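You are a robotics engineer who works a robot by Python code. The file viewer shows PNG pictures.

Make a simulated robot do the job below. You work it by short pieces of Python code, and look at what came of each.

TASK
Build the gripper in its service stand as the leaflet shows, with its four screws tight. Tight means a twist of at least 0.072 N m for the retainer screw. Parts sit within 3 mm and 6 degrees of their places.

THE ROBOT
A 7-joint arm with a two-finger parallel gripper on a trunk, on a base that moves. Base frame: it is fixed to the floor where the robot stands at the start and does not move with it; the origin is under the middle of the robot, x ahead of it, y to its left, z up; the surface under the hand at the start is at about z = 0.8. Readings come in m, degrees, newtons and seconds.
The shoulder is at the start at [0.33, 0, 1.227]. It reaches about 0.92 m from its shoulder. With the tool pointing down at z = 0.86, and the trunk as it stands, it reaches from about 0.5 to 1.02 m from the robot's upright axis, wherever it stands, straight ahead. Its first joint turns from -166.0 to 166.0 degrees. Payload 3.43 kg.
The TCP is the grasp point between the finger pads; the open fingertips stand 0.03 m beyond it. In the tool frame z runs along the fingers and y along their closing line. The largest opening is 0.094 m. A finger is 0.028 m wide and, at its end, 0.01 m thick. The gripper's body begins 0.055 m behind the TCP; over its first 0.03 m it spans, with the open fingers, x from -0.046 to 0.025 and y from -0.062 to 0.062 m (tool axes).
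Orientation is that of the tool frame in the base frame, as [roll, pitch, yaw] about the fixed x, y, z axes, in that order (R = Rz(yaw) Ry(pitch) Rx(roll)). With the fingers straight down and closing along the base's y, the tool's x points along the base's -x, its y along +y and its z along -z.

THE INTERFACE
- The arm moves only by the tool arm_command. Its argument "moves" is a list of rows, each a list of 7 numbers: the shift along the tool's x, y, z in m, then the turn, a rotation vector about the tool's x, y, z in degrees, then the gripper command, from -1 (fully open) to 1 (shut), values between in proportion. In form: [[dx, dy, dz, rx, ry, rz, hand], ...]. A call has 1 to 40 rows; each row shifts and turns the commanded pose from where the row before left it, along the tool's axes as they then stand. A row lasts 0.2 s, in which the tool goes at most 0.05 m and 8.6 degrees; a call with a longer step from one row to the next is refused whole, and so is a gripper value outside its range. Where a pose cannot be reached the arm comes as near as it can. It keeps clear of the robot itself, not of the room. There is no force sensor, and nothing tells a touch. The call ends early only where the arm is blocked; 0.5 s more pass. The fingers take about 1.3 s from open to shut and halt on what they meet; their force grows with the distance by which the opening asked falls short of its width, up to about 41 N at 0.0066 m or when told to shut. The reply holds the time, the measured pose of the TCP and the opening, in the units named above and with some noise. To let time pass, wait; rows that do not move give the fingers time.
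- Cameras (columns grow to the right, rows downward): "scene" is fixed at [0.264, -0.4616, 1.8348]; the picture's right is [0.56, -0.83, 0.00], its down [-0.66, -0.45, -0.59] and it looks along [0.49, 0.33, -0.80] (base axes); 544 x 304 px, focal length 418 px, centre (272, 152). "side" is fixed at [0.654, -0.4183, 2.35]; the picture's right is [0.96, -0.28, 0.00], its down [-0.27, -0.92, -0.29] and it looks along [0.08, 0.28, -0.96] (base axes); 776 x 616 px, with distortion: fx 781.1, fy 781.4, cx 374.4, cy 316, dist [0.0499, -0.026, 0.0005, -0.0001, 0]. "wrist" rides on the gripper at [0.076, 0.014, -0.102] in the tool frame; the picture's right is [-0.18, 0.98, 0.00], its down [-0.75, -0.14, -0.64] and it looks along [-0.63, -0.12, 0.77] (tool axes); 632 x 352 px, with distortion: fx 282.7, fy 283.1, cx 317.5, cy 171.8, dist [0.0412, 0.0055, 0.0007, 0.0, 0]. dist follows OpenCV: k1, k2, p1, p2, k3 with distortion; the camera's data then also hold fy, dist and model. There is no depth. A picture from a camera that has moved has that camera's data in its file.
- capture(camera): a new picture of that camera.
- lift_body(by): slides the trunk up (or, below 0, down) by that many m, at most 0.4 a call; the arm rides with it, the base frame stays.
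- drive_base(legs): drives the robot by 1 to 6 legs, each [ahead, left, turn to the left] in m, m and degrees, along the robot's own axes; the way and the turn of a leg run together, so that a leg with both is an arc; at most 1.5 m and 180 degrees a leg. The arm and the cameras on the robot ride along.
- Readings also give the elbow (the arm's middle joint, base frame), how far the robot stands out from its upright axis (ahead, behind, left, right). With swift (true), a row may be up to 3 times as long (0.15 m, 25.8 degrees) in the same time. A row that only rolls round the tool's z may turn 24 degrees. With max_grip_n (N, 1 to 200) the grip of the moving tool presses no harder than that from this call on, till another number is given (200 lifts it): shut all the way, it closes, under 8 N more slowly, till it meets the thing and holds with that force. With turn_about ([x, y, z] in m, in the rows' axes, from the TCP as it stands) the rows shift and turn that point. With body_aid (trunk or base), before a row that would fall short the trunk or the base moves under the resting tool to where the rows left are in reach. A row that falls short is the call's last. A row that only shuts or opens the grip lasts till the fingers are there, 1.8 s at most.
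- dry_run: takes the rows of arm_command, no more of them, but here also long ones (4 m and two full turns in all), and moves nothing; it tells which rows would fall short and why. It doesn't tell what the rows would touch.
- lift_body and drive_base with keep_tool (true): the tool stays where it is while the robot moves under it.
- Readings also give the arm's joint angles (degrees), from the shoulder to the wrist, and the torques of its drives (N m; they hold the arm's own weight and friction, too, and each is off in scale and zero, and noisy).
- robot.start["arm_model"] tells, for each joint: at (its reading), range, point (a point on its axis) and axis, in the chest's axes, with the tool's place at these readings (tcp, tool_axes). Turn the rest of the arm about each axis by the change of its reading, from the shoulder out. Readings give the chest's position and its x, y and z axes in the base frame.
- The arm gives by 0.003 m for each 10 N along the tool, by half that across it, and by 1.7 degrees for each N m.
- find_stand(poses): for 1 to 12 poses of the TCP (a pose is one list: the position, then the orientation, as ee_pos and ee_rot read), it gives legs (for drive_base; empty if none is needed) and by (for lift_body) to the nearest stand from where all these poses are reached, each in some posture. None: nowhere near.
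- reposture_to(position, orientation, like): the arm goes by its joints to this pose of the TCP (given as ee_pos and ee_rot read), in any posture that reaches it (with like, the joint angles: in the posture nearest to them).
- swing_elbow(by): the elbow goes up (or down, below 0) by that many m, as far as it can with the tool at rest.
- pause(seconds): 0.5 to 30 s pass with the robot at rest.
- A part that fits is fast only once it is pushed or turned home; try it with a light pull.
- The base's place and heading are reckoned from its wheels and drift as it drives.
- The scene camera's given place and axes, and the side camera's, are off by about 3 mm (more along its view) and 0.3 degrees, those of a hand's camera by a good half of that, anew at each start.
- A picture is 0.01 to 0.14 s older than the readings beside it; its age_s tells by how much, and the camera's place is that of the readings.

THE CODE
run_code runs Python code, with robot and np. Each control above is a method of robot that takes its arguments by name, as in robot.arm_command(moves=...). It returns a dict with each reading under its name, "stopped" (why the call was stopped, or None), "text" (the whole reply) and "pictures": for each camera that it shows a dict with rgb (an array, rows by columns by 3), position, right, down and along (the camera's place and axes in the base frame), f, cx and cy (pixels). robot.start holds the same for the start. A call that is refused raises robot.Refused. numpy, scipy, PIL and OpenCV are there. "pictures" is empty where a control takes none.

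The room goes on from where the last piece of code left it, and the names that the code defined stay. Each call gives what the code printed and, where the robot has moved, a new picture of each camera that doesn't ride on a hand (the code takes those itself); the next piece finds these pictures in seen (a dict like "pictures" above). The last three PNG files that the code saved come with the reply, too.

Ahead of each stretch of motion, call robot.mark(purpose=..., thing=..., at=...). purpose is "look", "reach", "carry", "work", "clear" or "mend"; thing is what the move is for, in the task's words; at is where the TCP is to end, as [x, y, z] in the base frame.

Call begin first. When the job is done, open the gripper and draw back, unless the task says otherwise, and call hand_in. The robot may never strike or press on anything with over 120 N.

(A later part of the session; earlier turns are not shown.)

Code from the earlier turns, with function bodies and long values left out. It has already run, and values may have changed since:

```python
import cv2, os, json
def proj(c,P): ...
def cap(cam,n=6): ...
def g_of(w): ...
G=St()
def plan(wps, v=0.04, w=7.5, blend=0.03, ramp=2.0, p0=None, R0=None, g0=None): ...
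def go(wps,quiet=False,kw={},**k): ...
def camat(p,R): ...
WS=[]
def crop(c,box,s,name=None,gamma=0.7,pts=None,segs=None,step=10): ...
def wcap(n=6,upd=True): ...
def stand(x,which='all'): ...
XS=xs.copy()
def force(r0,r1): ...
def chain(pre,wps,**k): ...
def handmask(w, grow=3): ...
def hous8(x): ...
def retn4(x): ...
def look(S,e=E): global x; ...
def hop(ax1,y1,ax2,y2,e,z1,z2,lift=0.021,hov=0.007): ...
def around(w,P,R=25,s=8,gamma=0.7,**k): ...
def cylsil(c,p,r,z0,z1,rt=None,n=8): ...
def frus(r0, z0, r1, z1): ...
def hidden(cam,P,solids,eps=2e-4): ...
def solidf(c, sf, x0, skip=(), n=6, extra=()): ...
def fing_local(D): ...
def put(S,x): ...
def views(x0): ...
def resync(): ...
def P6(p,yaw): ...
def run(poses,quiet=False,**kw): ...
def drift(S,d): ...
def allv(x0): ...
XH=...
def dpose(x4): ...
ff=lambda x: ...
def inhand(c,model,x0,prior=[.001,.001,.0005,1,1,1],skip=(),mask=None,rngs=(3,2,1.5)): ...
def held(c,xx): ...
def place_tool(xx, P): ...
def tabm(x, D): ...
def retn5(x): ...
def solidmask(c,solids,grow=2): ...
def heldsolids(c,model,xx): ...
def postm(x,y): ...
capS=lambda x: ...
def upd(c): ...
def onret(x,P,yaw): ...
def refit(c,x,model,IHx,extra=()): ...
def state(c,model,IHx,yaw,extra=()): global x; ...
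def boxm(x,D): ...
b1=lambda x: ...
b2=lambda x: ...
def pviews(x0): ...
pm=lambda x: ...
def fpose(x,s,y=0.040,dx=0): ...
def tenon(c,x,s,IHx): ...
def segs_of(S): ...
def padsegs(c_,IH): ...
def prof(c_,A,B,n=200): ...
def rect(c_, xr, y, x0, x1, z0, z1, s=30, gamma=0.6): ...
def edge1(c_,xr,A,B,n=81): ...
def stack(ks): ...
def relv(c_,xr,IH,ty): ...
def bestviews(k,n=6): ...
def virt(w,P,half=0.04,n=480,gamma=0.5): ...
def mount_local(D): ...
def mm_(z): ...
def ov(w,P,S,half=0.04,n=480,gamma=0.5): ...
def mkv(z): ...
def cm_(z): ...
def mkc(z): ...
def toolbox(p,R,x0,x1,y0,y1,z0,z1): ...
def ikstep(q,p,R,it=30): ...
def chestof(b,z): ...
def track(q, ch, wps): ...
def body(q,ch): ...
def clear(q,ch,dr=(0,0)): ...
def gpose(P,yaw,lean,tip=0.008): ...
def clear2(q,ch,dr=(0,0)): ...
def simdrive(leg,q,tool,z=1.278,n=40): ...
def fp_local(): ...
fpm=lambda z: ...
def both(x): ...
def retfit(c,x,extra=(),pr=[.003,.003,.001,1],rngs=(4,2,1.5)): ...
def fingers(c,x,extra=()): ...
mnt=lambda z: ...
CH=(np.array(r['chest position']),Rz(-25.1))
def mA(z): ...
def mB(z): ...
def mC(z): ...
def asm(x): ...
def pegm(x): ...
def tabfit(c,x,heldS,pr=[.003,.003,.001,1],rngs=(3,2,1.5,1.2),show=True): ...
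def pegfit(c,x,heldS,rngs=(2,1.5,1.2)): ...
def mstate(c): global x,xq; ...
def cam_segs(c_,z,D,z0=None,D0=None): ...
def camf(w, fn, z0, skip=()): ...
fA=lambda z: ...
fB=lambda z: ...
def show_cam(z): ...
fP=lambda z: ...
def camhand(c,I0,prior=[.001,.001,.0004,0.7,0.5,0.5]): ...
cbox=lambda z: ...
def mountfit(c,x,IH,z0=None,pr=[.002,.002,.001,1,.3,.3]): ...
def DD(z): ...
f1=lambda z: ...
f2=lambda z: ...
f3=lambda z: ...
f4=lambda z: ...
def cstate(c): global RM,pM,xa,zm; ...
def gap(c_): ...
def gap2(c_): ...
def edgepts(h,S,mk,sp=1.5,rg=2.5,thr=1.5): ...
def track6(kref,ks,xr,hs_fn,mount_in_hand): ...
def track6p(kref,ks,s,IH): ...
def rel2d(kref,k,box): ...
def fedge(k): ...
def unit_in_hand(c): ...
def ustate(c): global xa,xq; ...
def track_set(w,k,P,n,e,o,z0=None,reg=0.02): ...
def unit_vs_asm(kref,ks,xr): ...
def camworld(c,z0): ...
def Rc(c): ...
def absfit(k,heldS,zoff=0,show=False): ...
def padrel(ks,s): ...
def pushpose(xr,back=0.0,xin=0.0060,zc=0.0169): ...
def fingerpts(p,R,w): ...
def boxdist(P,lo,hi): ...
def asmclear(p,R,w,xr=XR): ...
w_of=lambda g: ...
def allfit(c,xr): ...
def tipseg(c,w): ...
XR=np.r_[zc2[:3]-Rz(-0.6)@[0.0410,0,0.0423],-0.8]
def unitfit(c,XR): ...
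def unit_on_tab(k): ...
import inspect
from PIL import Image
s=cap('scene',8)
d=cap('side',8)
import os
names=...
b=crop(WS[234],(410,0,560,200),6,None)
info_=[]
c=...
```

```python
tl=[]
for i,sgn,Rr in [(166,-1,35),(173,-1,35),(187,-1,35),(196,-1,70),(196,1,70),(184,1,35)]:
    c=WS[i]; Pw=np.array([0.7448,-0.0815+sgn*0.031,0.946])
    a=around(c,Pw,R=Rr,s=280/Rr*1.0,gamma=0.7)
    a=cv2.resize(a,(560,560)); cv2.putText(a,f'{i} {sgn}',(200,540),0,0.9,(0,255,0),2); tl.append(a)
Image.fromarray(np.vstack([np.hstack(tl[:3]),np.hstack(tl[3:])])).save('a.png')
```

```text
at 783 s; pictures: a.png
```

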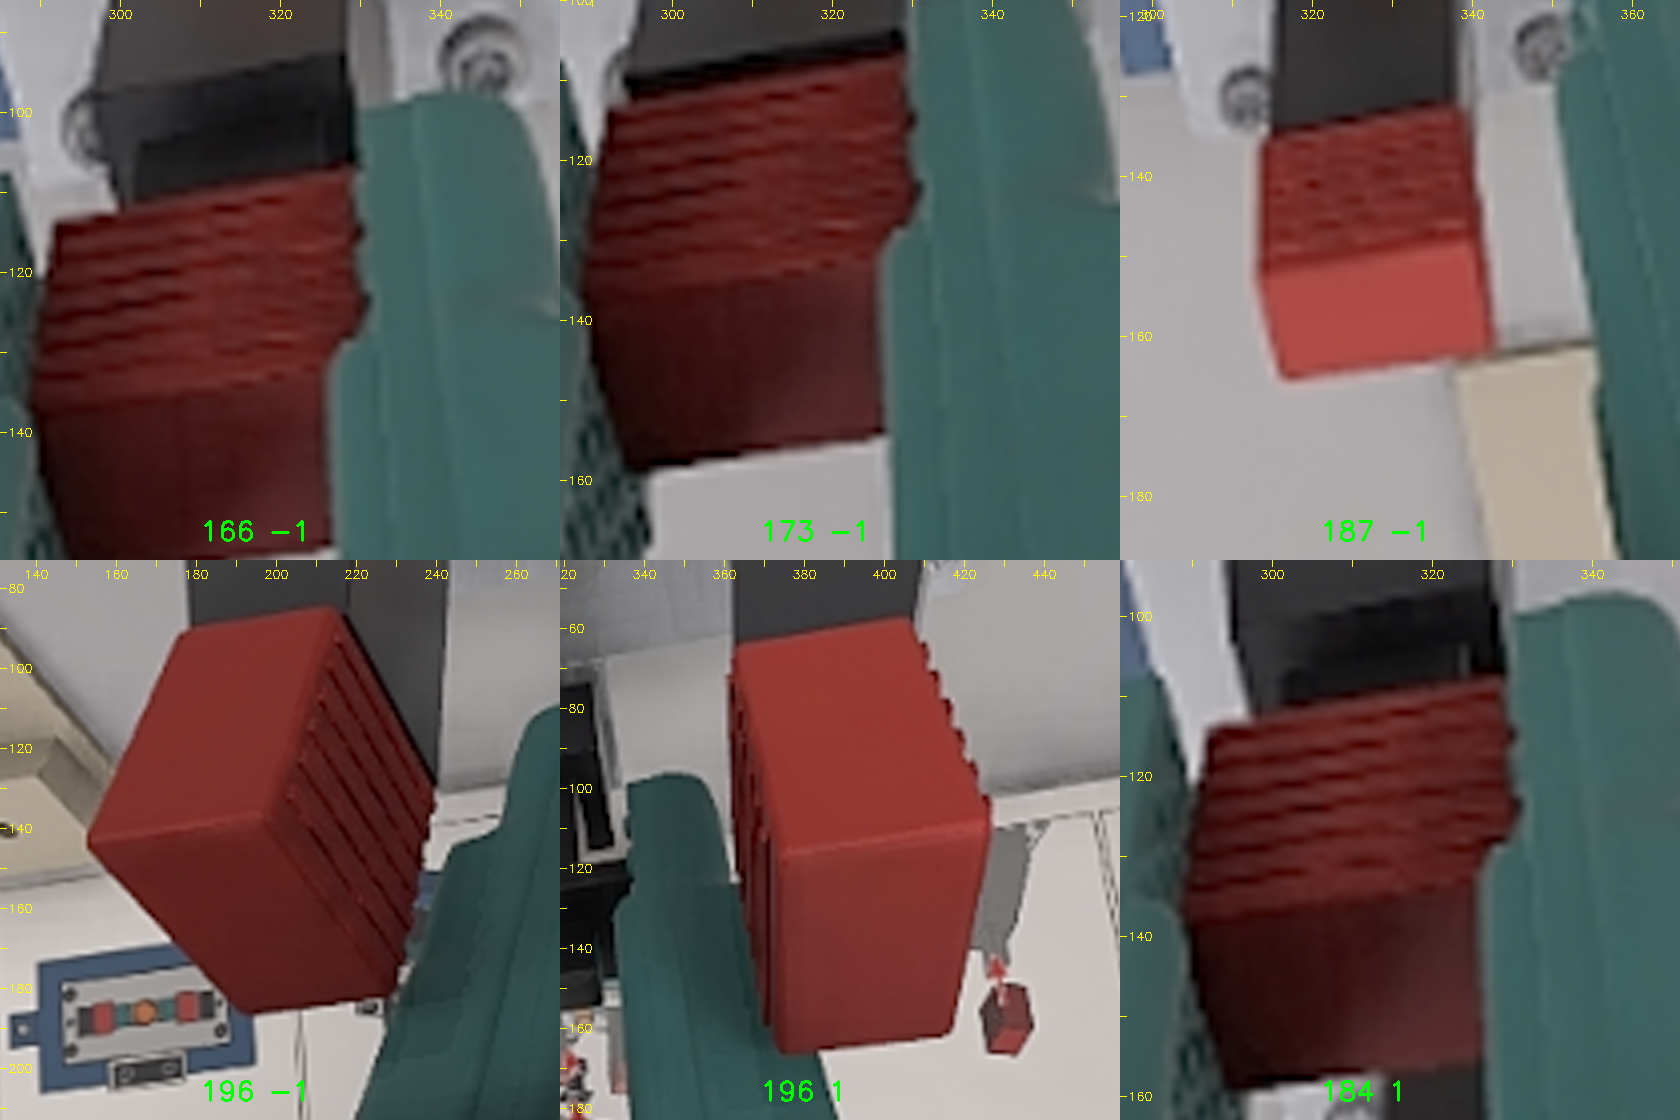

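```python
N=len(G.log); print(N)
prev=None
for i in range(N-135,N):
    p,R,g,r=G.log[i]
    ee=np.array(r['ee_pos'])
    Fd=force(prev,r) if prev is not None else None
    print(i,'t%.1f'%r['time'],'cmd',np.round((p-[0.78,-0.08,0.9])*1000,1),'ee-cmd',np.round((ee-p)*1000,1),'g%.2f'%g,'w%.1f'%(r['width']*1000),'rot',r['ee_rot'],'dF',Fd)
    prev=r
```

```text
1  70. ] ee-cmd [-0.6  0.3  0.2] g1.00 w20.9 rot [180.0, -0.1, 89.3] dF [-1.   0.5  0.3]
238 t678.8 cmd [-38.6 -29.1  62.5] ee-cmd [-0.8 -0.3  5.3] g1.00 w20.9 rot [180.0, -0.1, 89.3] dF [-0.6  1.7 12.2]
239 t680.4 cmd [-38.4 -27.   95.5] ee-cmd [-1.   0.3 -0.8] g0.24 w36.0 rot [179.9, -0.1, 89.3] dF [  0.4  -2.2 -12.9]
240 t684.6 cmd [158.7 644.2 -32.5] ee-cmd [-0.5  1.5 -3.1] g0.24 w36.0 rot [-179.8, 0.1, -170.6] dF [-0.1  0.8  0.3]
241 t685.8 cmd [160.4 643.9 -59.4] ee-cmd [-0.8 -0.2 -4.4] g0.32 w32.0 rot [179.9, -0.1, -168.1] dF [ 0.8  0.1 -1.2]
242 t686.8 cmd [160.4 643.9 -59.4] ee-cmd [-0.5  0.1 -4.2] g1.00 w21.3 rot [179.9, -0.1, -168.1] dF [-0.1  0.8  0.4]
243 t691.2 cmd [-37.5  33.  108.9] ee-cmd [-0.4  1.7 -1.1] g1.00 w21.3 rot [179.8, 0.2, 89.8] dF [-1.9  0.8 -0.5]
244 t692.2 cmd [-36.2  33.   90. ] ee-cmd [ 1.7  0.3 -0.6] g1.00 w21.3 rot [-179.9, -0.2, 88.9] dF [ 1.6 -0.1  3. ]
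245 t692.9 cmd [-37.1  33.6  85.5] ee-cmd [0.4 0.7 0.4] g1.00 w21.3 rot [-179.8, 0.0, 88.8] dF [-0.8  0.8  4.1]
246 t693.7 cmd [-36.6  33.2  84. ] ee-cmd [0.4 0.7 1.4] g1.00 w21.3 rot [-179.7, 0.1, 88.8] dF [-1.4 -1.1  2.2]
247 t694.4 cmd [-36.5  32.7  88.2] ee-cmd [-0.1  1.5 -0.9] g1.00 w21.3 rot [-179.9, -0.2, 88.9] dF [ 1.8 -0.1 -8.6]
248 t695.3 cmd [-36.5  32.5  83.2] ee-cmd [ 0.6  1.1 -1.6] g1.00 w21.3 rot [-179.9, -0.2, 88.9] dF [-0.3  0.1  0.5]
249 t696.4 cmd [-37.   32.5  59.2] ee-cmd [0.6 0.6 8.7] g1.00 w21.3 rot [-179.8, -0.1, 88.8] dF [-1.8  0.9 20.8]
250 t697.2 cmd [-37.   32.5  70.4] ee-cmd [ 0.7  0.4 -1.9] g1.00 w21.3 rot [-179.9, -0.2, 88.9] dF [  0.9  -0.8 -22.3]
251 t697.7 cmd [-37.   32.5  62.9] ee-cmd [0.4 1.3 4.8] g1.00 w21.3 rot [-179.8, 0.0, 88.8] dF [ 1.9 -0.2 15.3]
252 t700.1 cmd [-39.   24.5 129.4] ee-cmd [ 1.2  1.7 -1. ] g0.11 w42.2 rot [-179.8, 0.0, 88.8] dF [ -1.5   0.9 -14. ]
253 t712.5 cmd [ 227.5 -392.5   21.5] ee-cmd [ 0.4 -1.3  1.5] g0.11 w42.2 rot [179.9, 11.9, -156.1] dF [ 0.8  0.7 -5. ]
254 t714.0 cmd [ 262.2 -383.3  -40.8] ee-cmd [0.  0.1 0.5] g0.19 w38.3 rot [-179.8, 12.0, -157.0] dF [0.1 0.1 0.1]
255 t715.6 cmd [ 262.5 -383.9  -40.8] ee-cmd [ 0.7  1.  -0.8] g1.00 w26.7 rot [-179.8, 12.0, -157.0] dF [-0.1  0.2 -0.4]
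256 t719.6 cmd [ 9.3 -1.7 68.8] ee-cmd [-0.7 -1.1 -1.4] g1.00 w26.7 rot [-179.8, 11.9, 178.8] dF [-0.6 -0.7  0.8]
257 t720.8 cmd [ 1.1 -1.7 43.9] ee-cmd [-0.5 -1.6 -1.6] g1.00 w26.7 rot [-179.4, 12.3, 179.9] dF [ 0.1 -0.5  0.7]
258 t721.7 cmd [ 1.1 -0.9 37.4] ee-cmd [-1.  -1.   3.2] g1.00 w26.7 rot [-179.4, 12.3, 179.9] dF [-0.2 -0.6  3.1]
259 t722.8 cmd [ 1.2 -1.6 36.4] ee-cmd [-0.4 -0.5 -2.4] g1.00 w26.7 rot [-179.5, 12.2, 179.8] dF [-0.5  1.6 -4. ]
260 t723.7 cmd [ 0.8 -1.6 26.9] ee-cmd [ 1.1 -1.2  2. ] g1.00 w26.7 rot [-179.5, 12.1, 179.8] dF [ 2.4 -0.2  2.7]
261 t724.2 cmd [ 0.8 -1.6 24.9] ee-cmd [ 1.1 -1.2  4. ] g1.00 w26.7 rot [-179.5, 12.1, 179.8] dF [-1.8 -1.4  5.3]
262 t724.9 cmd [ 0.8 -1.6 22.9] ee-cmd [ 1.1 -1.2  6. ] g1.00 w26.7 rot [-179.4, 12.1, 179.8] dF [ 0.8 -2.   6.4]
263 t725.7 cmd [ 0.8 -1.6 32.1] ee-cmd [-1.5 -0.7 -2.9] g1.00 w26.7 rot [-179.4, 12.4, 179.8] dF [ -0.7   3.1 -19.3]
264 t727.9 cmd [ 12.3 -18.3  77.9] ee-cmd [-1.6  1.1 -1.2] g0.19 w40.8 rot [-179.4, 12.5, 179.9] dF [-0.2 -0.8  6.4]
265 t731.3 cmd [ 211.  -422.9  -26.8] ee-cmd [ 1.2 -0.7 -1.7] g-0.57 w73.6 rot [179.9, 11.8, 174.3] dF [ 0.7  0.3 -2.8]
266 t732.5 cmd [ 217.4 -424.3  -60.6] ee-cmd [ 1.3 -0.4 -1. ] g-0.46 w68.5 rot [-179.7, 12.1, 173.8] dF [ 0.9  0.7 -0.7]
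267 t733.7 cmd [ 217.4 -424.3  -60.6] ee-cmd [-0.9  0.2 -0.5] g1.00 w57.0 rot [-179.6, 12.1, 173.8] dF [-1.4 -0.8  2.2]
268 t737.7 cmd [ 0.9 -2.  80.6] ee-cmd [-0.1 -1.4 -0.6] g1.00 w57.0 rot [-179.5, 12.3, 179.0] dF [ 0.3  0.1 -1.1]
269 t738.9 cmd [ 1.4 -1.1 60.2] ee-cmd [ 0.3 -1.   0.2] g1.00 w57.0 rot [-179.3, 11.8, 179.1] dF [-0.5 -0.9  0.1]
270 t740.2 cmd [ 1.5 -1.5 54.2] ee-cmd [-0.4 -0.4 -0.9] g1.00 w57.0 rot [-179.3, 11.8, 179.1] dF [0.5 0.4 1. ]
271 t740.9 cmd [ 1.5 -1.5 43. ] ee-cmd [-0.  -0.8  7.2] g1.00 w57.0 rot [-179.5, 12.0, 178.9] dF [-0.7 -2.9 11.7]
272 t741.9 cmd [ 1.5 -1.5 53.7] ee-cmd [ 0.1 -0.3  0.4] g1.00 w57.0 rot [-179.5, 11.9, 179.0] dF [  0.7   2.4 -12.2]
273 t742.7 cmd [ 1.5 -1.5 41.5] ee-cmd [-0.4 -0.4  9.1] g1.00 w57.0 rot [-179.4, 12.1, 179.0] dF [-0.3 -1.4 15.9]
274 t743.8 cmd [ 1.5 -1.5 51.1] ee-cmd [-0.5 -0.1  0. ] g1.00 w57.0 rot [-179.0, 11.7, 178.9] dF [ -0.    2.2 -17.1]
275 t744.6 cmd [ 1.5 -1.5 51.9] ee-cmd [ 0.4 -0.  -0.7] g1.00 w57.0 rot [-179.1, 11.6, 178.9] dF [ 0.2  0.6 -0. ]
276 t745.1 cmd [ 1.5 -1.5 49.5] ee-cmd [-0.6  0.8  0.8] g1.00 w57.0 rot [-179.0, 11.6, 178.9] dF [-0.6 -0.1  0.4]
277 t745.6 cmd [ 1.5 -1.5 48.1] ee-cmd [-0.6  0.8  2.1] g1.00 w57.0 rot [-179.0, 11.7, 178.9] dF [-0.2 -1.9  5.4]
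278 t746.1 cmd [ 1.5 -1.5 45.8] ee-cmd [-0.5  0.8  4.3] g1.00 w57.0 rot [-179.0, 11.7, 178.9] dF [0.1 0.4 2.6]
279 t746.9 cmd [ 1.5 -1.5 40.8] ee-cmd [-0.4  0.8  9. ] g1.00 w57.0 rot [-179.2, 12.1, 179.1] dF [-0.   0.1 10.1]
280 t748.1 cmd [ 1.5 -1.5 51.3] ee-cmd [-0.3 -0.2  0.3] g1.00 w57.0 rot [-179.2, 11.6, 179.0] dF [  0.7   1.9 -19. ]
281 t748.8 cmd [ 1.5 -1.5 42.3] ee-cmd [-2.2 -0.8  6.9] g1.00 w57.0 rot [-179.2, 12.1, 179.0] dF [ 0.2 -0.8 14.2]
282 t749.4 cmd [ 1.5 -1.5 49.1] ee-cmd [-0. -0.  2.] g1.00 w57.0 rot [-179.3, 11.6, 179.1] dF [ -1.2   0.4 -11.1]
283 t750.5 cmd [ 1.5 -1.5 49.1] ee-cmd [-0.3 -0.   2. ] g1.00 w57.6 rot [-179.4, 11.6, 179.1] dF [ 0.5 -0.2 -0.1]
284 t751.6 cmd [ 1.5 -1.5 53.3] ee-cmd [-0.2 -1.2  0.1] g1.00 w57.6 rot [-179.3, 11.5, 179.1] dF [ 0.2 -0.2 -2.3]
285 t752.3 cmd [ 1.5 -1.5 53.3] ee-cmd [-0.1 -1.1 -0.3] g1.00 w57.1 rot [-179.3, 11.5, 179.1] dF [ 0.2 -0.3  0.4]
286 t753.6 cmd [ 1.5 -1.5 63.8] ee-cmd [ 1.9  0.1 -0.4] g1.00 w57.3 rot [-179.3, 11.5, 179.1] dF [-0.4 -0.4  0.8]
287 t754.2 cmd [ 0.4 -1.8 62.7] ee-cmd [-0.1 -0.  -0. ] g1.00 w57.3 rot [-179.6, 12.0, 179.0] dF [ 0.2  0.8 -0.2]
288 t755.7 cmd [ 0.4 -1.3 57.2] ee-cmd [-0.4 -0.7  0.5] g1.00 w57.3 rot [-179.9, 12.2, 178.9] dF [0.5 1.4 0.1]
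289 t756.9 cmd [ 0.9 -1.1 39.1] ee-cmd [-0.8 -1.  10.2] g1.00 w57.3 rot [-179.7, 12.5, 178.9] dF [-0.4 -2.4 20.8]
290 t757.7 cmd [ 0.9 -1.1 48.1] ee-cmd [-0.4 -1.2  1.5] g1.00 w57.3 rot [-179.9, 11.9, 178.8] dF [ -1.6   2.3 -18.9]
291 t758.9 cmd [ 0.9 -1.1 48.1] ee-cmd [-0.8 -0.9  1.4] g1.00 w58.1 rot [-179.5, 12.6, 179.0] dF [1.6 0.7 1.2]
292 t759.6 cmd [ 0.9 -1.1 52.1] ee-cmd [-1.1 -1.7 -0.7] g1.00 w58.1 rot [-179.6, 12.1, 179.0] dF [ 0.  -1.5 -4.2]
293 t760.3 cmd [ 0.9 -1.1 52.1] ee-cmd [ 0.5 -2.1 -1. ] g1.00 w57.2 rot [-179.5, 12.1, 179.0] dF [-0.4 -0.5  0.6]
294 t761.3 cmd [ 1.8  0.1 41.8] ee-cmd [ 0.3 -1.9  7.5] g1.00 w57.1 rot [-178.6, 11.8, 179.1] dF [-1.2 -1.8 14.8]
295 t762.9 cmd [ 1.8  0.1 49.7] ee-cmd [-0.9 -0.9  1.2] g-0.44 w68.0 rot [-178.6, 11.9, 179.1] dF [  1.6   1.4 -14.2]
296 t764.8 cmd [ 1.8 -0.8 49.7] ee-cmd [-0.1 -0.8  0.9] g1.00 w57.8 rot [-179.5, 11.8, 179.1] dF [-0.3  0.3 -0.8]
297 t766.9 cmd [ 1.8 -0.8 53.9] ee-cmd [-1.4 -1.1  1.2] g1.00 w57.5 rot [-179.5, 11.8, 179.1] dF [ 0.7  0.1 -0.3]
298 t767.6 cmd [ 1.8 -0.8 49.4] ee-cmd [-0.3 -2.7  0.1] g1.00 w57.5 rot [-179.5, 11.8, 179.1] dF [0.1 0.2 2. ]
299 t772.3 cmd [21.8 -1.9 80.9] ee-cmd [-1.2 -0.1 -1. ] g0.21 w37.4 rot [-162.8, 0.2, 89.5] dF [ 1.  -2.9 -3.6]
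300 t774.0 cmd [ 3.5 -1.7 26.8] ee-cmd [-1.2 -2.9  0.5] g0.21 w37.4 rot [-163.2, 0.0, 88.9] dF [-0.6  0.4 -0. ]
301 t775.1 cmd [ 1.5 -1.1 17.3] ee-cmd [-0.5 -2.1  3.5] g0.21 w37.1 rot [-163.2, 0.0, 89.0] dF [-0.1 -0.1  6. ]
302 t775.6 cmd [ 1.5 -1.1 13.8] ee-cmd [-0.2 -2.   6.6] g0.21 w37.1 rot [-163.5, 0.0, 89.0] dF [ 1.8 -0.7  6.4]
303 t776.3 cmd [ 1.5 -1.1 12.1] ee-cmd [ 0.5 -1.6  6.5] g0.21 w37.1 rot [-163.6, 0.0, 88.9] dF [1.5 0.8 1.8]
304 t778.1 cmd [ 5.  -1.1 46.8] ee-cmd [ 2.  -3.9 -0.7] g0.32 w32.3 rot [-179.7, -0.3, 88.9] dF [ -1.2   2.2 -14.9]
305 t781.0 cmd [ 5.  -1.1 46.8] ee-cmd [-0.2 -2.3 -0.2] g1.00 w21.8 rot [179.9, -0.3, 88.8] dF [1.2 1.9 0.6]
306 t782.9 cmd [ 5.  -1.1 50.3] ee-cmd [-1.4 -2.2 -1.2] g1.00 w21.8 rot [-179.6, -0.2, 88.9] dF [-0.9 -2.1 -1.1]
at 783 s; pictures: none, as the robot has not moved
```

```python
prev=None
for i in range(N-135,240):
    p,R,g,r=G.log[i]
    ee=np.array(r['ee_pos'])
    Fd=force(prev,r) if prev is not None else None
    print(i,'t%.0f'%r['time'],'cmd',np.round((p-[0.78,-0.08,0.9])*1000,1),'eez %.1f'%((ee[2]-0.9)*1000),'lag',np.round((ee-p)*1000,1),'w%.1f'%(r['width']*1000),'dF',Fd)
    prev=r
```

```text
172 t507 cmd [-59.4 -43.5  -7.1] eez 1.9 lag [-3.9 -2.3  9. ] w7.5 dF None
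173 t514 cmd [-59.2 -43.4  -7.9] eez 1.1 lag [-4.8 -1.   9. ] w8.0 dF [-1.  -3.1  0.1]
174 t522 cmd [-58.8 -43.8  -8.8] eez 0.8 lag [-4.2 -1.2  9.6] w7.2 dF [-1.3  2.   3.5]
175 t530 cmd [-58.7 -43.8  -9.5] eez -0.2 lag [-4.9 -2.7  9.3] w7.8 dF [-0.2 -1.3 -4. ]
176 t538 cmd [-58.6 -43.6  -9.6] eez 1.0 lag [-4.5 -3.3 10.6] w7.4 dF [1.8 1.2 1.8]
177 t545 cmd [-58.6 -43.4 -10.2] eez 1.3 lag [-4.7 -0.9 11.5] w7.5 dF [-1.7  0.   1.9]
178 t552 cmd [-58.4 -43.6 -10.8] eez 0.2 lag [-5.7 -2.3 11. ] w7.2 dF [ 0.1 -2.8 -4. ]
179 t560 cmd [-57.8 -43.4 -11. ] eez 0.2 lag [-5.8 -2.2 11.2] w7.3 dF [-0.5  1.6  1.2]
180 t564 cmd [-57.8 -43.4 -11.3] eez 0.3 lag [-4.4 -3.9 11.6] w7.3 dF [-1.2 -0.2 -0.8]
181 t571 cmd [ -3.6 -47.9  -4.3] eez 7.8 lag [-5.2 -1.9 12.1] w12.4 dF [0.6 0.6 0.6]
182 t575 cmd [-15.8 -58.8 -11.8] eez 0.0 lag [-4.2 -3.5 11.8] w7.4 dF [-0.9  1.6 -3.3]
183 t582 cmd [-16.1 -58.5 -11.9] eez -0.7 lag [-5.  -4.4 11.2] w7.4 dF [ 0.5 -2.5  2. ]
184 t589 cmd [-16.3 -58.  -12. ] eez 0.9 lag [-4.9 -3.8 12.9] w7.8 dF [2.2 1.1 2.3]
185 t593 cmd [-16.3 -58.  -12.5] eez 0.4 lag [-4.7 -3.6 12.9] w7.4 dF [-0.1 -0.8 -1.6]
186 t596 cmd [ 89.6 306.5 -58.5] eez 50.4 lag [-104.6 -312.4  108.9] w22.2 dF [-0.7  1.4  0.2]
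187 t602 cmd [-56.  12.  45.] eez 44.9 lag [-0.5  0.7 -0.1] w31.4 dF [1.9 0.  0.9]
188 t607 cmd [ 83.9 302.  -67.5] eez -68.5 lag [-0.4 -1.2 -1. ] w28.2 dF [ 1.1 -0.1  0.1]
189 t608 cmd [ 83.9 302.  -67.5] eez -68.9 lag [ 0.5 -0.2 -1.4] w16.4 dF [0.9 0.3 0.4]
190 t612 cmd [-38.1   2.8  36.4] eez 36.1 lag [ 2.  -0.9 -0.3] w16.4 dF [-1.9  0.8 -2.9]
191 t613 cmd [-39.3   1.7  11.9] eez 9.7 lag [ 1.3 -0.6 -2.2] w16.4 dF [ 0.6 -0.1  0.3]
192 t614 cmd [-39.3   1.7   6.9] eez 6.2 lag [ 1.5 -2.2 -0.7] w16.4 dF [-1.   0.  -0.7]
193 t614 cmd [-39.    2.2   2.9] eez 4.5 lag [ 1.5 -2.   1.6] w16.4 dF [-0.  -0.6  2. ]
194 t615 cmd [-39.    2.2  -0.1] eez 4.4 lag [ 1.6 -1.8  4.5] w16.4 dF [-0.5  2.1  9.3]
195 t616 cmd [-39.    2.2   7.1] eez 4.4 lag [ 0.8 -0.8 -2.7] w16.4 dF [  0.9  -2.7 -16.9]
196 t622 cmd [139.  277.4 -37. ] eez -38.4 lag [-1.6 -0.5 -1.4] w35.6 dF [1.3 1.8 6.3]
197 t623 cmd [140.4 277.4 -37. ] eez -37.2 lag [ 0.5 -0.7 -0.2] w22.9 dF [ 0.1 -0.5  0.1]
198 t629 cmd [-38.5 -26.5  71.2] eez 71.4 lag [ 0.2 -0.8  0.2] w22.9 dF [-3.3  1.7 -3.5]
199 t631 cmd [-39.3 -30.7  47.1] eez 45.8 lag [ 0.2 -0.2 -1.3] w22.9 dF [1.1 0.2 1.7]
200 t631 cmd [-39.3 -30.7  42.1] eez 40.9 lag [ 0.7 -1.1 -1.2] w22.9 dF [ 0.5 -0.9 -1.2]
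201 t632 cmd [-39.3 -30.7  37.1] eez 37.6 lag [ 0.1 -1.6  0.5] w22.9 dF [-1.3  0.4  1.2]
202 t633 cmd [-39.3 -34.9  34.1] eez 35.0 lag [-0.4 -1.2  0.9] w22.9 dF [ 0.5  0.3 -0.6]
203 t634 cmd [-39.3 -34.9  29.1] eez 33.1 lag [ 1.1 -0.5  4. ] w22.9 dF [-0.2  1.4  5.7]
204 t635 cmd [-39.3 -34.9  26.1] eez 33.0 lag [ 1.1 -0.4  6.9] w22.9 dF [-0.2  1.1  5.7]
205 t635 cmd [-39.3 -34.9  24.1] eez 33.0 lag [ 1.  -0.2  8.9] w22.9 dF [ 0.9 -1.   4.5]
206 t636 cmd [-39.3 -34.9  34.7] eez 33.4 lag [-0.3 -0.  -1.3] w22.9 dF [ -0.6  -2.1 -21.4]
207 t642 cmd [216.2 345.7 -36.5] eez -37.7 lag [ 0.9 -0.7 -1.2] w36.0 dF [-1.6 -0.4  5. ]
208 t643 cmd [215.8 345.6 -36.5] eez -37.2 lag [ 0.1  0.  -0.7] w23.0 dF [ 1.1 -0.6  0.3]
209 t647 cmd [-37.9  33.1  72.8] eez 74.5 lag [0.6 0.2 1.7] w23.0 dF [ 1.6  0.1 -0.9]
210 t648 cmd [-36.8  28.1  47.2] eez 47.1 lag [-0.9 -1.3 -0.1] w23.0 dF [0.1 0.7 0.5]
211 t649 cmd [-36.8  28.1  42.2] eez 41.9 lag [ 0.9  0.3 -0.3] w23.0 dF [ 0.1 -0.5  1. ]
212 t650 cmd [-36.8  28.1  37.2] eez 37.4 lag [0.4 0.5 0.2] w23.0 dF [ 0.3  0.  -1.1]
213 t651 cmd [-37.   32.1  35.7] eez 35.6 lag [ 0.6  0.2 -0.1] w23.0 dF [ 0.  -0.9  2.2]
214 t652 cmd [-37.2  35.9  34.2] eez 32.8 lag [-0.8 -0.5 -1.4] w23.0 dF [ 0.5  0.2 -0.5]
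215 t653 cmd [-37.2  36.4  29.2] eez 32.5 lag [0.4 0.7 3.3] w23.0 dF [-0.6  1.2  9.4]
216 t654 cmd [-37.2  36.4  26.2] eez 32.4 lag [0.6 0.6 6.2] w23.0 dF [-1.1  1.9  4.5]
217 t654 cmd [-37.2  36.4  34.8] eez 32.8 lag [ 0.5  0.3 -2. ] w23.0 dF [  0.6  -3.2 -17.6]
218 t660 cmd [ -8.1 515.1 -30.7] eez -33.8 lag [-1.3 -0.4 -3.1] w36.1 dF [0.3 1.7 7.8]
219 t661 cmd [ -7.7 514.5 -60.6] eez -64.2 lag [-1.4 -1.  -3.6] w32.2 dF [ 1.2  0.4 -0.4]
220 t662 cmd [ -7.7 514.5 -60.6] eez -64.6 lag [-1.4 -0.9 -4. ] w21.0 dF [-0.3  0.7  0.8]
221 t666 cmd [-38.7 -29.3 108.2] eez 108.7 lag [ 0.1 -0.4  0.5] w20.9 dF [-1.8  1.  -5.8]
222 t667 cmd [-39.  -28.8  88.9] eez 90.0 lag [-0.1 -1.7  1.1] w20.9 dF [-0.9 -0.1  0.9]
223 t668 cmd [-39.  -28.8  83.9] eez 87.4 lag [0.9 0.2 3.5] w20.9 dF [-0.2  0.4  4.7]
224 t669 cmd [-38.4 -29.1  86.9] eez 86.2 lag [ 0.6 -0.1 -0.7] w20.9 dF [ 0.2 -0.3 -6.5]
225 t670 cmd [-38.4 -29.1  81.9] eez 82.1 lag [0.4 0.4 0.2] w20.9 dF [0.7 0.1 1. ]
226 t670 cmd [-38.4 -29.1  70.9] eez 70.7 lag [ 2.2 -1.2 -0.2] w20.9 dF [0.2 0.4 0.8]
227 t671 cmd [-39.1 -29.1  64.9] eez 68.2 lag [1.8 1.5 3.3] w20.9 dF [-0.5  0.5  4.2]
228 t672 cmd [-39.1 -29.1  62.9] eez 68.1 lag [1.5 1.4 5.2] w20.9 dF [ 2.1 -0.3  6. ]
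229 t672 cmd [-39.1 -29.1  61.4] eez 68.1 lag [1.4 1.2 6.7] w20.9 dF [-1.6  2.8  2.7]
230 t673 cmd [-39.1 -29.1  71. ] eez 70.8 lag [ 1.1 -1.3 -0.2] w20.9 dF [ -0.2  -4.  -15.3]
231 t674 cmd [-39.1 -29.1  61. ] eez 68.1 lag [ 0.5 -0.4  7.1] w20.9 dF [ 0.   0.9 14.4]
232 t674 cmd [-39.1 -29.1  58. ] eez 68.0 lag [ 0.5 -0.5 10. ] w20.9 dF [-1.2  1.1  7.2]
233 t675 cmd [-39.1 -29.1  56. ] eez 68.0 lag [ 0.5 -0.5 12. ] w20.9 dF [0.9 0.6 3.9]
234 t676 cmd [-39.1 -29.1  70.2] eez 70.9 lag [-0.1 -0.3  0.7] w20.9 dF [  1.3  -1.8 -24.8]
235 t676 cmd [-38.6 -29.1  52. ] eez 67.5 lag [-0.7 -0.4 15.5] w20.9 dF [-3.3  3.  33. ]
236 t677 cmd [-38.6 -29.1  68.7] eez 68.7 lag [ 0.6  0.3 -0. ] w20.9 dF [  2.9  -3.7 -33. ]
237 t678 cmd [-38.6 -29.1  70. ] eez 70.2 lag [-0.6  0.3  0.2] w20.9 dF [-1.   0.5  0.3]
238 t679 cmd [-38.6 -29.1  62.5] eez 67.8 lag [-0.8 -0.3  5.3] w20.9 dF [-0.6  1.7 12.2]
239 t680 cmd [-38.4 -27.   95.5] eez 94.7 lag [-1.   0.3 -0.8] w36.0 dF [  0.4  -2.2 -12.9]
at 783 s; pictures: none, as the robot has not moved
```

```python
robot.mark(purpose='work',thing='camera with its mount',at=[0.7843,-0.0823,0.9475])
r_free=G.last
p0_=G.p.copy()
ps=[(G.p.copy(),G.R.copy(),1)]*2+plan([(p0_+[0,0,-0.0125],G.R,1)],v=0.012,ramp=1)
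r=run(ps,quiet=True,max_grip_n=200)
print(r['ee_pos'],r['ee_rot'],r['width'],'lag',np.round((np.array(r['ee_pos'])-G.p)*1000,1),'F',force(r_free,r))
c=wcap(6,False)
Image.fromarray(np.clip(c['rgb'],0,255).astype(np.uint8)).resize((1264,704),Image.LANCZOS).save('w.png')
```

```text
[0.7862, -0.0832, 0.9475] [-179.8, 0.0, 89.0] 0.0213 lag [ 1.2 -2.1  9.7] F [-0.5 -0.8 17.9]
pic 235 tool [ 0.787  -0.0826  0.947 ] cmd-true mm [-2.   1.5 -9.2] deg [ 0.14  0.14 -0.04] ori [ -0.02   0.12 -91.  ]
at 784 s; pictures: scene, side, w.png
```

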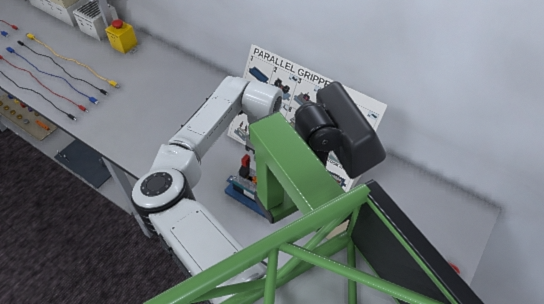

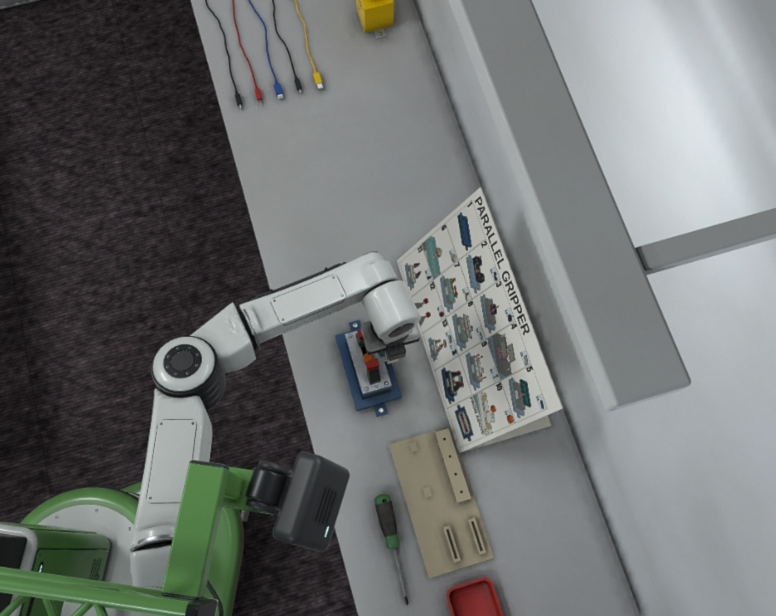

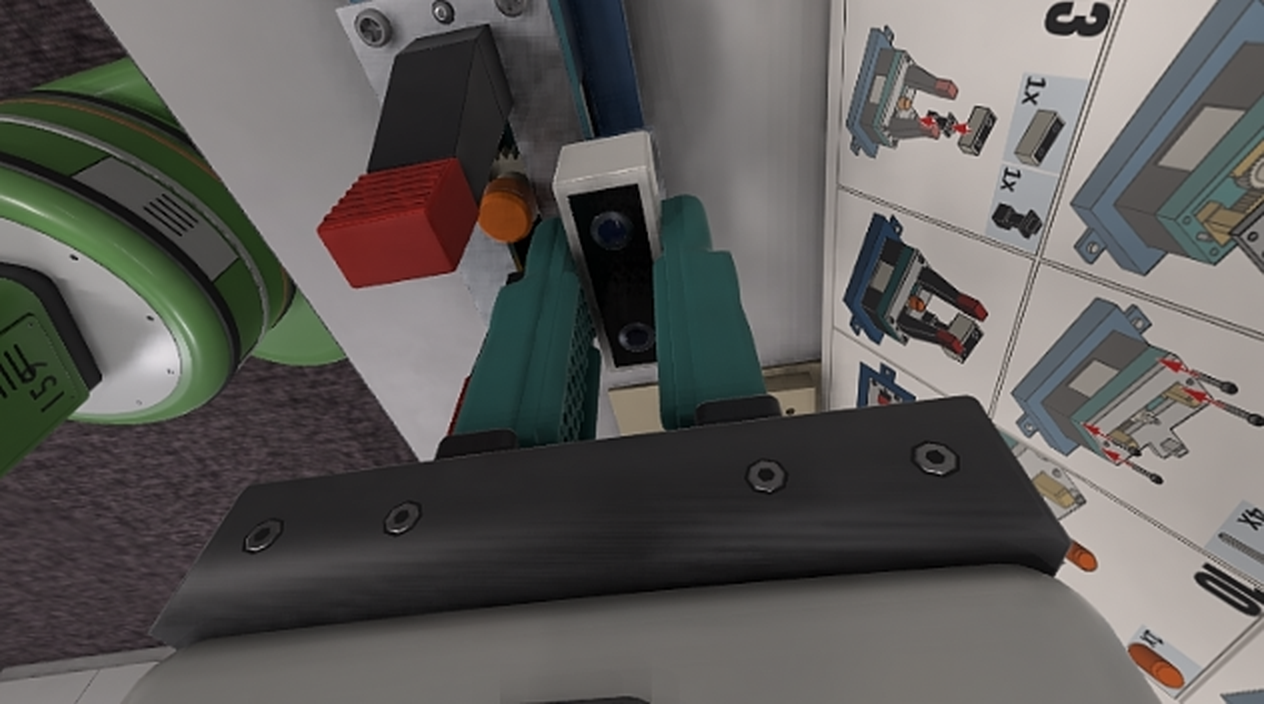

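```python
for i in (234,235):
    c=WS[i]
    x2_,zc_,sg=allfit(c,np.array([0.7448,-0.0815,0.869,-0.7]))
    print(i,'ret',np.round(x2_,4),'cam',np.round(zc_,4))
crop(WS[235],(140,0,380,200),6,'a.png',segs=sg)
q=np.array(G.last['joint angles'])
pA=G.p+[0,0,0.075]; pB=np.array([0.68,-0.085,1.09])
for (qq,e) in track(q,CH,[(pA,G.R),(pB,G.R)]): print(np.round(qq,1),e,clear(qq,CH))
for dz in (-0.002,0.0,0.02,0.04,0.06):
    print(dz,asmclear(WS[235]['tool'][0]+[0,0,dz],WS[235]['tool'][1],0.034,x2_))
```

```text
fit [ 0.7431 -0.0817  0.8681 -0.6986] 
  sd [0.0001 0.     0.0001 0.0775] n [76, 395] med [0.17, 0.31]
fit [ 0.7433 -0.0819  0.8682 -0.5193] 
  sd [0.0001 0.0001 0.0002 0.0798] n [100] med [0.13]
fit [ 0.784  -0.0829  0.9109 -1.1777  1.0362 -0.8465] 
  sd [0.0001 0.0001 0.0002 0.088  0.1196 0.1279] n [177] med [0.12]
camera in ret [40.7  -0.61 42.65] -0.66
234 ret [ 0.7433 -0.0819  0.8682 -0.5193] cam [ 0.784  -0.0829  0.9109 -1.1777  1.0362 -0.8465]
fit [ 0.7458 -0.0819  0.869  -0.2901] 
  sd [0.     0.     0.0001 0.0537] n [111, 451] med [0.26, 0.27]
fit [ 0.7459 -0.082   0.8692 -0.4444] 
  sd [0.0001 0.0001 0.0001 0.0653] n [131] med [0.24]
fit [ 0.7871 -0.0823  0.911  -0.624   0.325  -0.6396] 
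  sd [0.0001 0.0001 0.0001 0.0888 0.0936 0.1315] n [189] med [0.11]
camera in ret [41.18 -0.03 41.82] -0.18
235 ret [ 0.7459 -0.082   0.8692 -0.4444] cam [ 0.7871 -0.0823  0.911  -0.624   0.325  -0.6396]
[-107.9   81.7   88.3   75.8  -81.3  -89.8   98.1] 1.777923731272726e-06 wall 254 hand   leaf 153 hand   az    7
[-124.    86.9   84.2   95.   -87.2  -96.3   95.2] 1.7129794242932636e-06 wall 359 hand   leaf 283 hand   az    4
-0.002 {'padL': np.float64(9.943625701514362), 'padR': np.float64(10.057708324786889), 'cap': np.float64(30.233499024833943), 'cam': np.float64(5.652742550667398)}
0.0 {'padL': np.float64(9.943625701514362), 'padR': np.float64(10.057708324786889), 'cap': np.float64(32.20845536064415), 'cam': np.float64(5.652742550667398)}
0.02 {'padL': np.float64(10.079320445975334), 'padR': np.float64(10.325771327154433), 'cap': np.float64(52.06328774730164), 'cam': np.float64(6.086095044417435)}
0.04 {'padL': np.float64(10.085501497312194), 'padR': np.float64(10.39026089387267), 'cap': np.float64(71.9985226612189), 'cam': np.float64(22.962111216044644)}
0.06 {'padL': np.float64(22.712091171136258), 'padR': np.float64(22.822183336784327), 'cap': np.float64(91.96188666908579), 'cam': np.float64(42.63187246774794)}
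at 784 s; pictures: a.png
```

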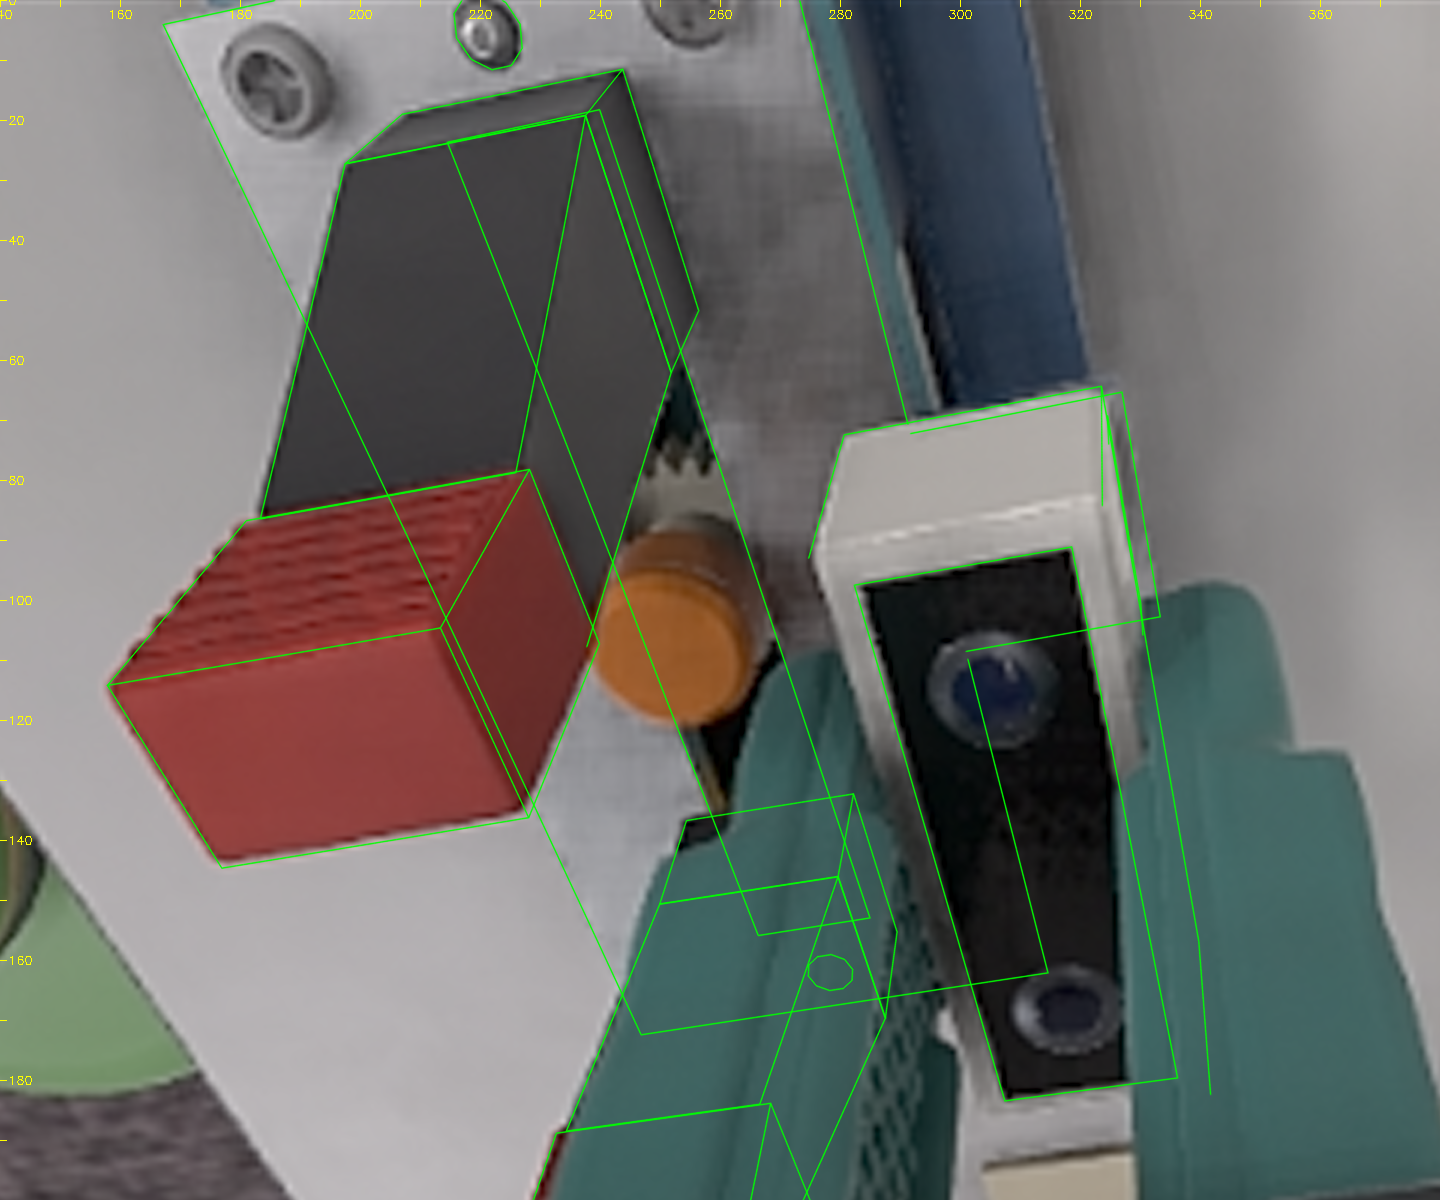

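```python
d_before=d; d_after=cap('side',8)
def shift_of(A_,B_,box):
    x0,y0,x1,y1=box
    a=np.asarray(A_['rgb'],np.float32).mean(2); b=np.asarray(B_['rgb'],np.float32).mean(2)
    m=np.zeros(a.shape,np.uint8); 
    Wm=np.eye(2,3,dtype=np.float32); Wm[0,2]=x0; Wm[1,2]=y0
    cc,Wm=cv2.findTransformECC(a[y0:y1,x0:x1].copy(),b,Wm,cv2.MOTION_TRANSLATION,(3,200,1e-6),None,1)
    return round(float(cc),3),np.round(Wm[:,2]-[x0,y0],2)
print('retainer right end',shift_of(d_before,d_after,(362,383,392,394)))
print('right pad',shift_of(d_before,d_after,(363,358,381,374)))
print('retainer left end',shift_of(d_before,d_after,(344,330,358,345)))
print('stand ear',shift_of(d_before,d_after,(372,402,392,420)))
print('mat',shift_of(d_before,d_after,(430,425,470,470)))
print('elbow',shift_of(d_before,d_after,(160,340,205,385)))
print('head',shift_of(d_before,d_after,(270,450,350,550)))
print('wrist',shift_of(d_before,d_after,(365,280,420,340)))
Image.fromarray(np.hstack([crop(d_before,(325,310,425,425),7),crop(d_after,(325,310,425,425),7)])).save('a.png')
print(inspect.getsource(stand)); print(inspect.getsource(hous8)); print(XS, XH)
```

```text
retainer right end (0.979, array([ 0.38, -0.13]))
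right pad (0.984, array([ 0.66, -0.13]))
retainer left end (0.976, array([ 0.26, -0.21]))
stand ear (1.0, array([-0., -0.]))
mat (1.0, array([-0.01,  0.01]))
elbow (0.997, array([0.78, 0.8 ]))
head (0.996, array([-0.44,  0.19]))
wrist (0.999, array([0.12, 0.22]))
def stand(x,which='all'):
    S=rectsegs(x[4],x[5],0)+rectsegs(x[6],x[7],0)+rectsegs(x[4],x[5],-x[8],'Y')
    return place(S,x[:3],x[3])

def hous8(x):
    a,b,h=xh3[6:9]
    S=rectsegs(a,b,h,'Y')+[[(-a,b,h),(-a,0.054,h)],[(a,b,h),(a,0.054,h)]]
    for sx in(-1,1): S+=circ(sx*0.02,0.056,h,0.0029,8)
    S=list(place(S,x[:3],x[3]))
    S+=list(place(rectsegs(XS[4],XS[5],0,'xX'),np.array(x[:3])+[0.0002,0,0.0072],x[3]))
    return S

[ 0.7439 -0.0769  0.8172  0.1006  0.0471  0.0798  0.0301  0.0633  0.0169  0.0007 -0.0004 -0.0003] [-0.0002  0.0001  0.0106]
at 784 s; pictures: a.png
```

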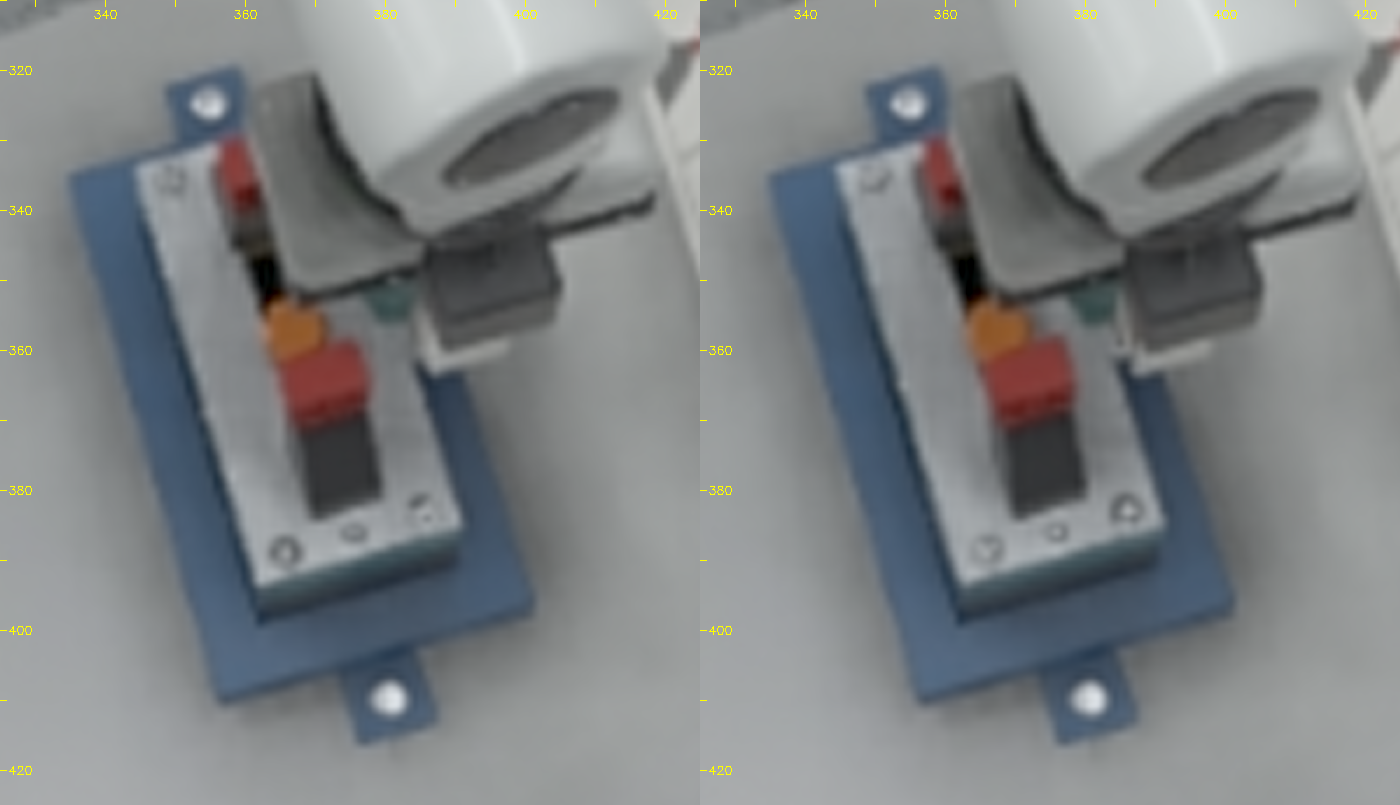

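```python
xr_=np.array([0.7448,-0.0815,0.869,-0.6])
pts=np.array([onret(xr_,(sx*0.03,sy*0.065,0),0)[0] for sx in(-1,1) for sy in(-1,1)]+[onret(xr_,(0.052,sy*0.029,0.066),0)[0] for sy in(-1,1)]+[onret(xr_,(0,sy*0.035,0.087),0)[0] for sy in(-1,1)])
hm_=handmask(0.094,1)
for pB in ([0.735,-0.01,1.07],[0.735,-0.03,1.07],[0.74,-0.06,1.07],[0.74,-0.08,1.08]):
    cv_=camat(np.array(pB),G.R); uv=proj(cv_,pts)
    print(pB,np.round(uv).astype(int).tolist(),[int(hm_[min(351,max(0,int(v))),min(631,max(0,int(u)))]) for u,v in uv])
    for (qq,e) in track(q,CH,[(G.p+[0,0,0.075],G.R),(np.array(pB),G.R)])[1:]: print('  ',np.round(qq,1),clear(qq,CH))
```

```text
[0.735, -0.01, 1.07] [[324, 150], [302, 46], [371, 143], [361, 34], [399, 147], [398, 93], [350, 172], [340, 108]] [1, 1, 1, 1, 1, 1, 1, 1]
   [-114.4   86.5   85.2   72.   -84.9  -93.6  108.7] wall 304 hand   leaf 225 hand   az   18
[0.735, -0.03, 1.07] [[321, 137], [297, 25], [369, 129], [359, 11], [398, 130], [398, 71], [347, 156], [336, 86]] [1, 1, 1, 1, 1, 1, 1, 1]
   [-115.    86.3   85.3   76.2  -85.   -93.8  105.1] wall 304 hand   leaf 225 hand   az   14
[0.74, -0.06, 1.07] [[313, 117], [283, -11], [363, 108], [350, -27], [392, 102], [391, 33], [337, 130], [323, 48]] [1, 1, 1, 1, 1, 1, 1, 1]
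   [-114.8   86.    85.4   81.1  -85.1  -94.2   99.9] wall 299 hand   leaf 221 hand   az    9
[0.74, -0.08, 1.08] [[309, 98], [278, -40], [360, 89], [346, -58], [389, 77], [387, 1], [333, 104], [317, 13]] [1, 1, 1, 1, 1, 1, 1, 1]
   [-114.8   86.6   84.7   84.7  -85.8  -95.1   96.4] wall 299 hand   leaf 226 hand   az    5
at 784 s; pictures: none, as the robot has not moved
```

```python
pEnd=np.array([0.735,-0.02,1.07])
robot.mark(purpose='clear',thing='camera with its mount',at=pEnd.tolist())
g34=g_of(0.034)
p1_=G.p+[0,0,0.008]
pre=plan([(p1_,G.R,1)],v=0.008,ramp=1)+[(p1_.copy(),G.R.copy(),g34)]
ps=chain(pre,[(p1_+[0,0,0.012],G.R,g34,0.012),(p1_+[0,0,0.065],G.R,g34,0.025),(pEnd,G.R,-1,0.025)],ramp=1.5)
ps+= [(pEnd.copy(),G.R.copy(),-1)]
for p_,R_,g__ in ps: print(np.round(p_,4),round(g__,2))
r=run(ps)
c=wcap(10)
Image.fromarray(np.clip(c['rgb'],0,255).astype(np.uint8)).resize((1264,704),Image.LANCZOS).save('w.png')
crop(c,(270,0,440,200),6,'a.png')
```

```text
[ 0.785  -0.0811  0.9418] 1.0
[ 0.785  -0.0811  0.9458] 1
[ 0.785  -0.0811  0.9458] 0.28
[ 0.785  -0.0811  0.9495] 0.28
[ 0.785  -0.0811  0.9648] 0.28
[ 0.785  -0.0811  0.9858] 0.28
[ 0.7818 -0.0772  1.0068] 0.28
[ 0.7736 -0.0672  1.0239] -0.01
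[ 0.7618 -0.0528  1.0382] -0.31
[ 0.7499 -0.0382  1.0523] -0.62
[ 0.739  -0.0249  1.0653] -0.9
[ 0.735 -0.02   1.07 ] -1
[ 0.735 -0.02   1.07 ] -1
t 787.3 pos [ 0.7334 -0.0227  1.0693] err mm [-1.6 -2.7 -0.7] rot err [-0.1  -0.13 -0.06] w 0.0936 stop None
   q [-115.0, 84.6, 85.0, 75.0, -83.2, -93.5, 106.4] tq [1.38, 17.45, -8.99, 2.09, -0.85, -0.18, 0.1]
pic 236 tool [ 0.7345 -0.022   1.069 ] cmd-true mm [0.5 2.  1. ] deg [0.07 0.23 0.05] ori [  0.11   0.11 -91.09]
at 787 s; pictures: scene, side, w.png, a.png
```

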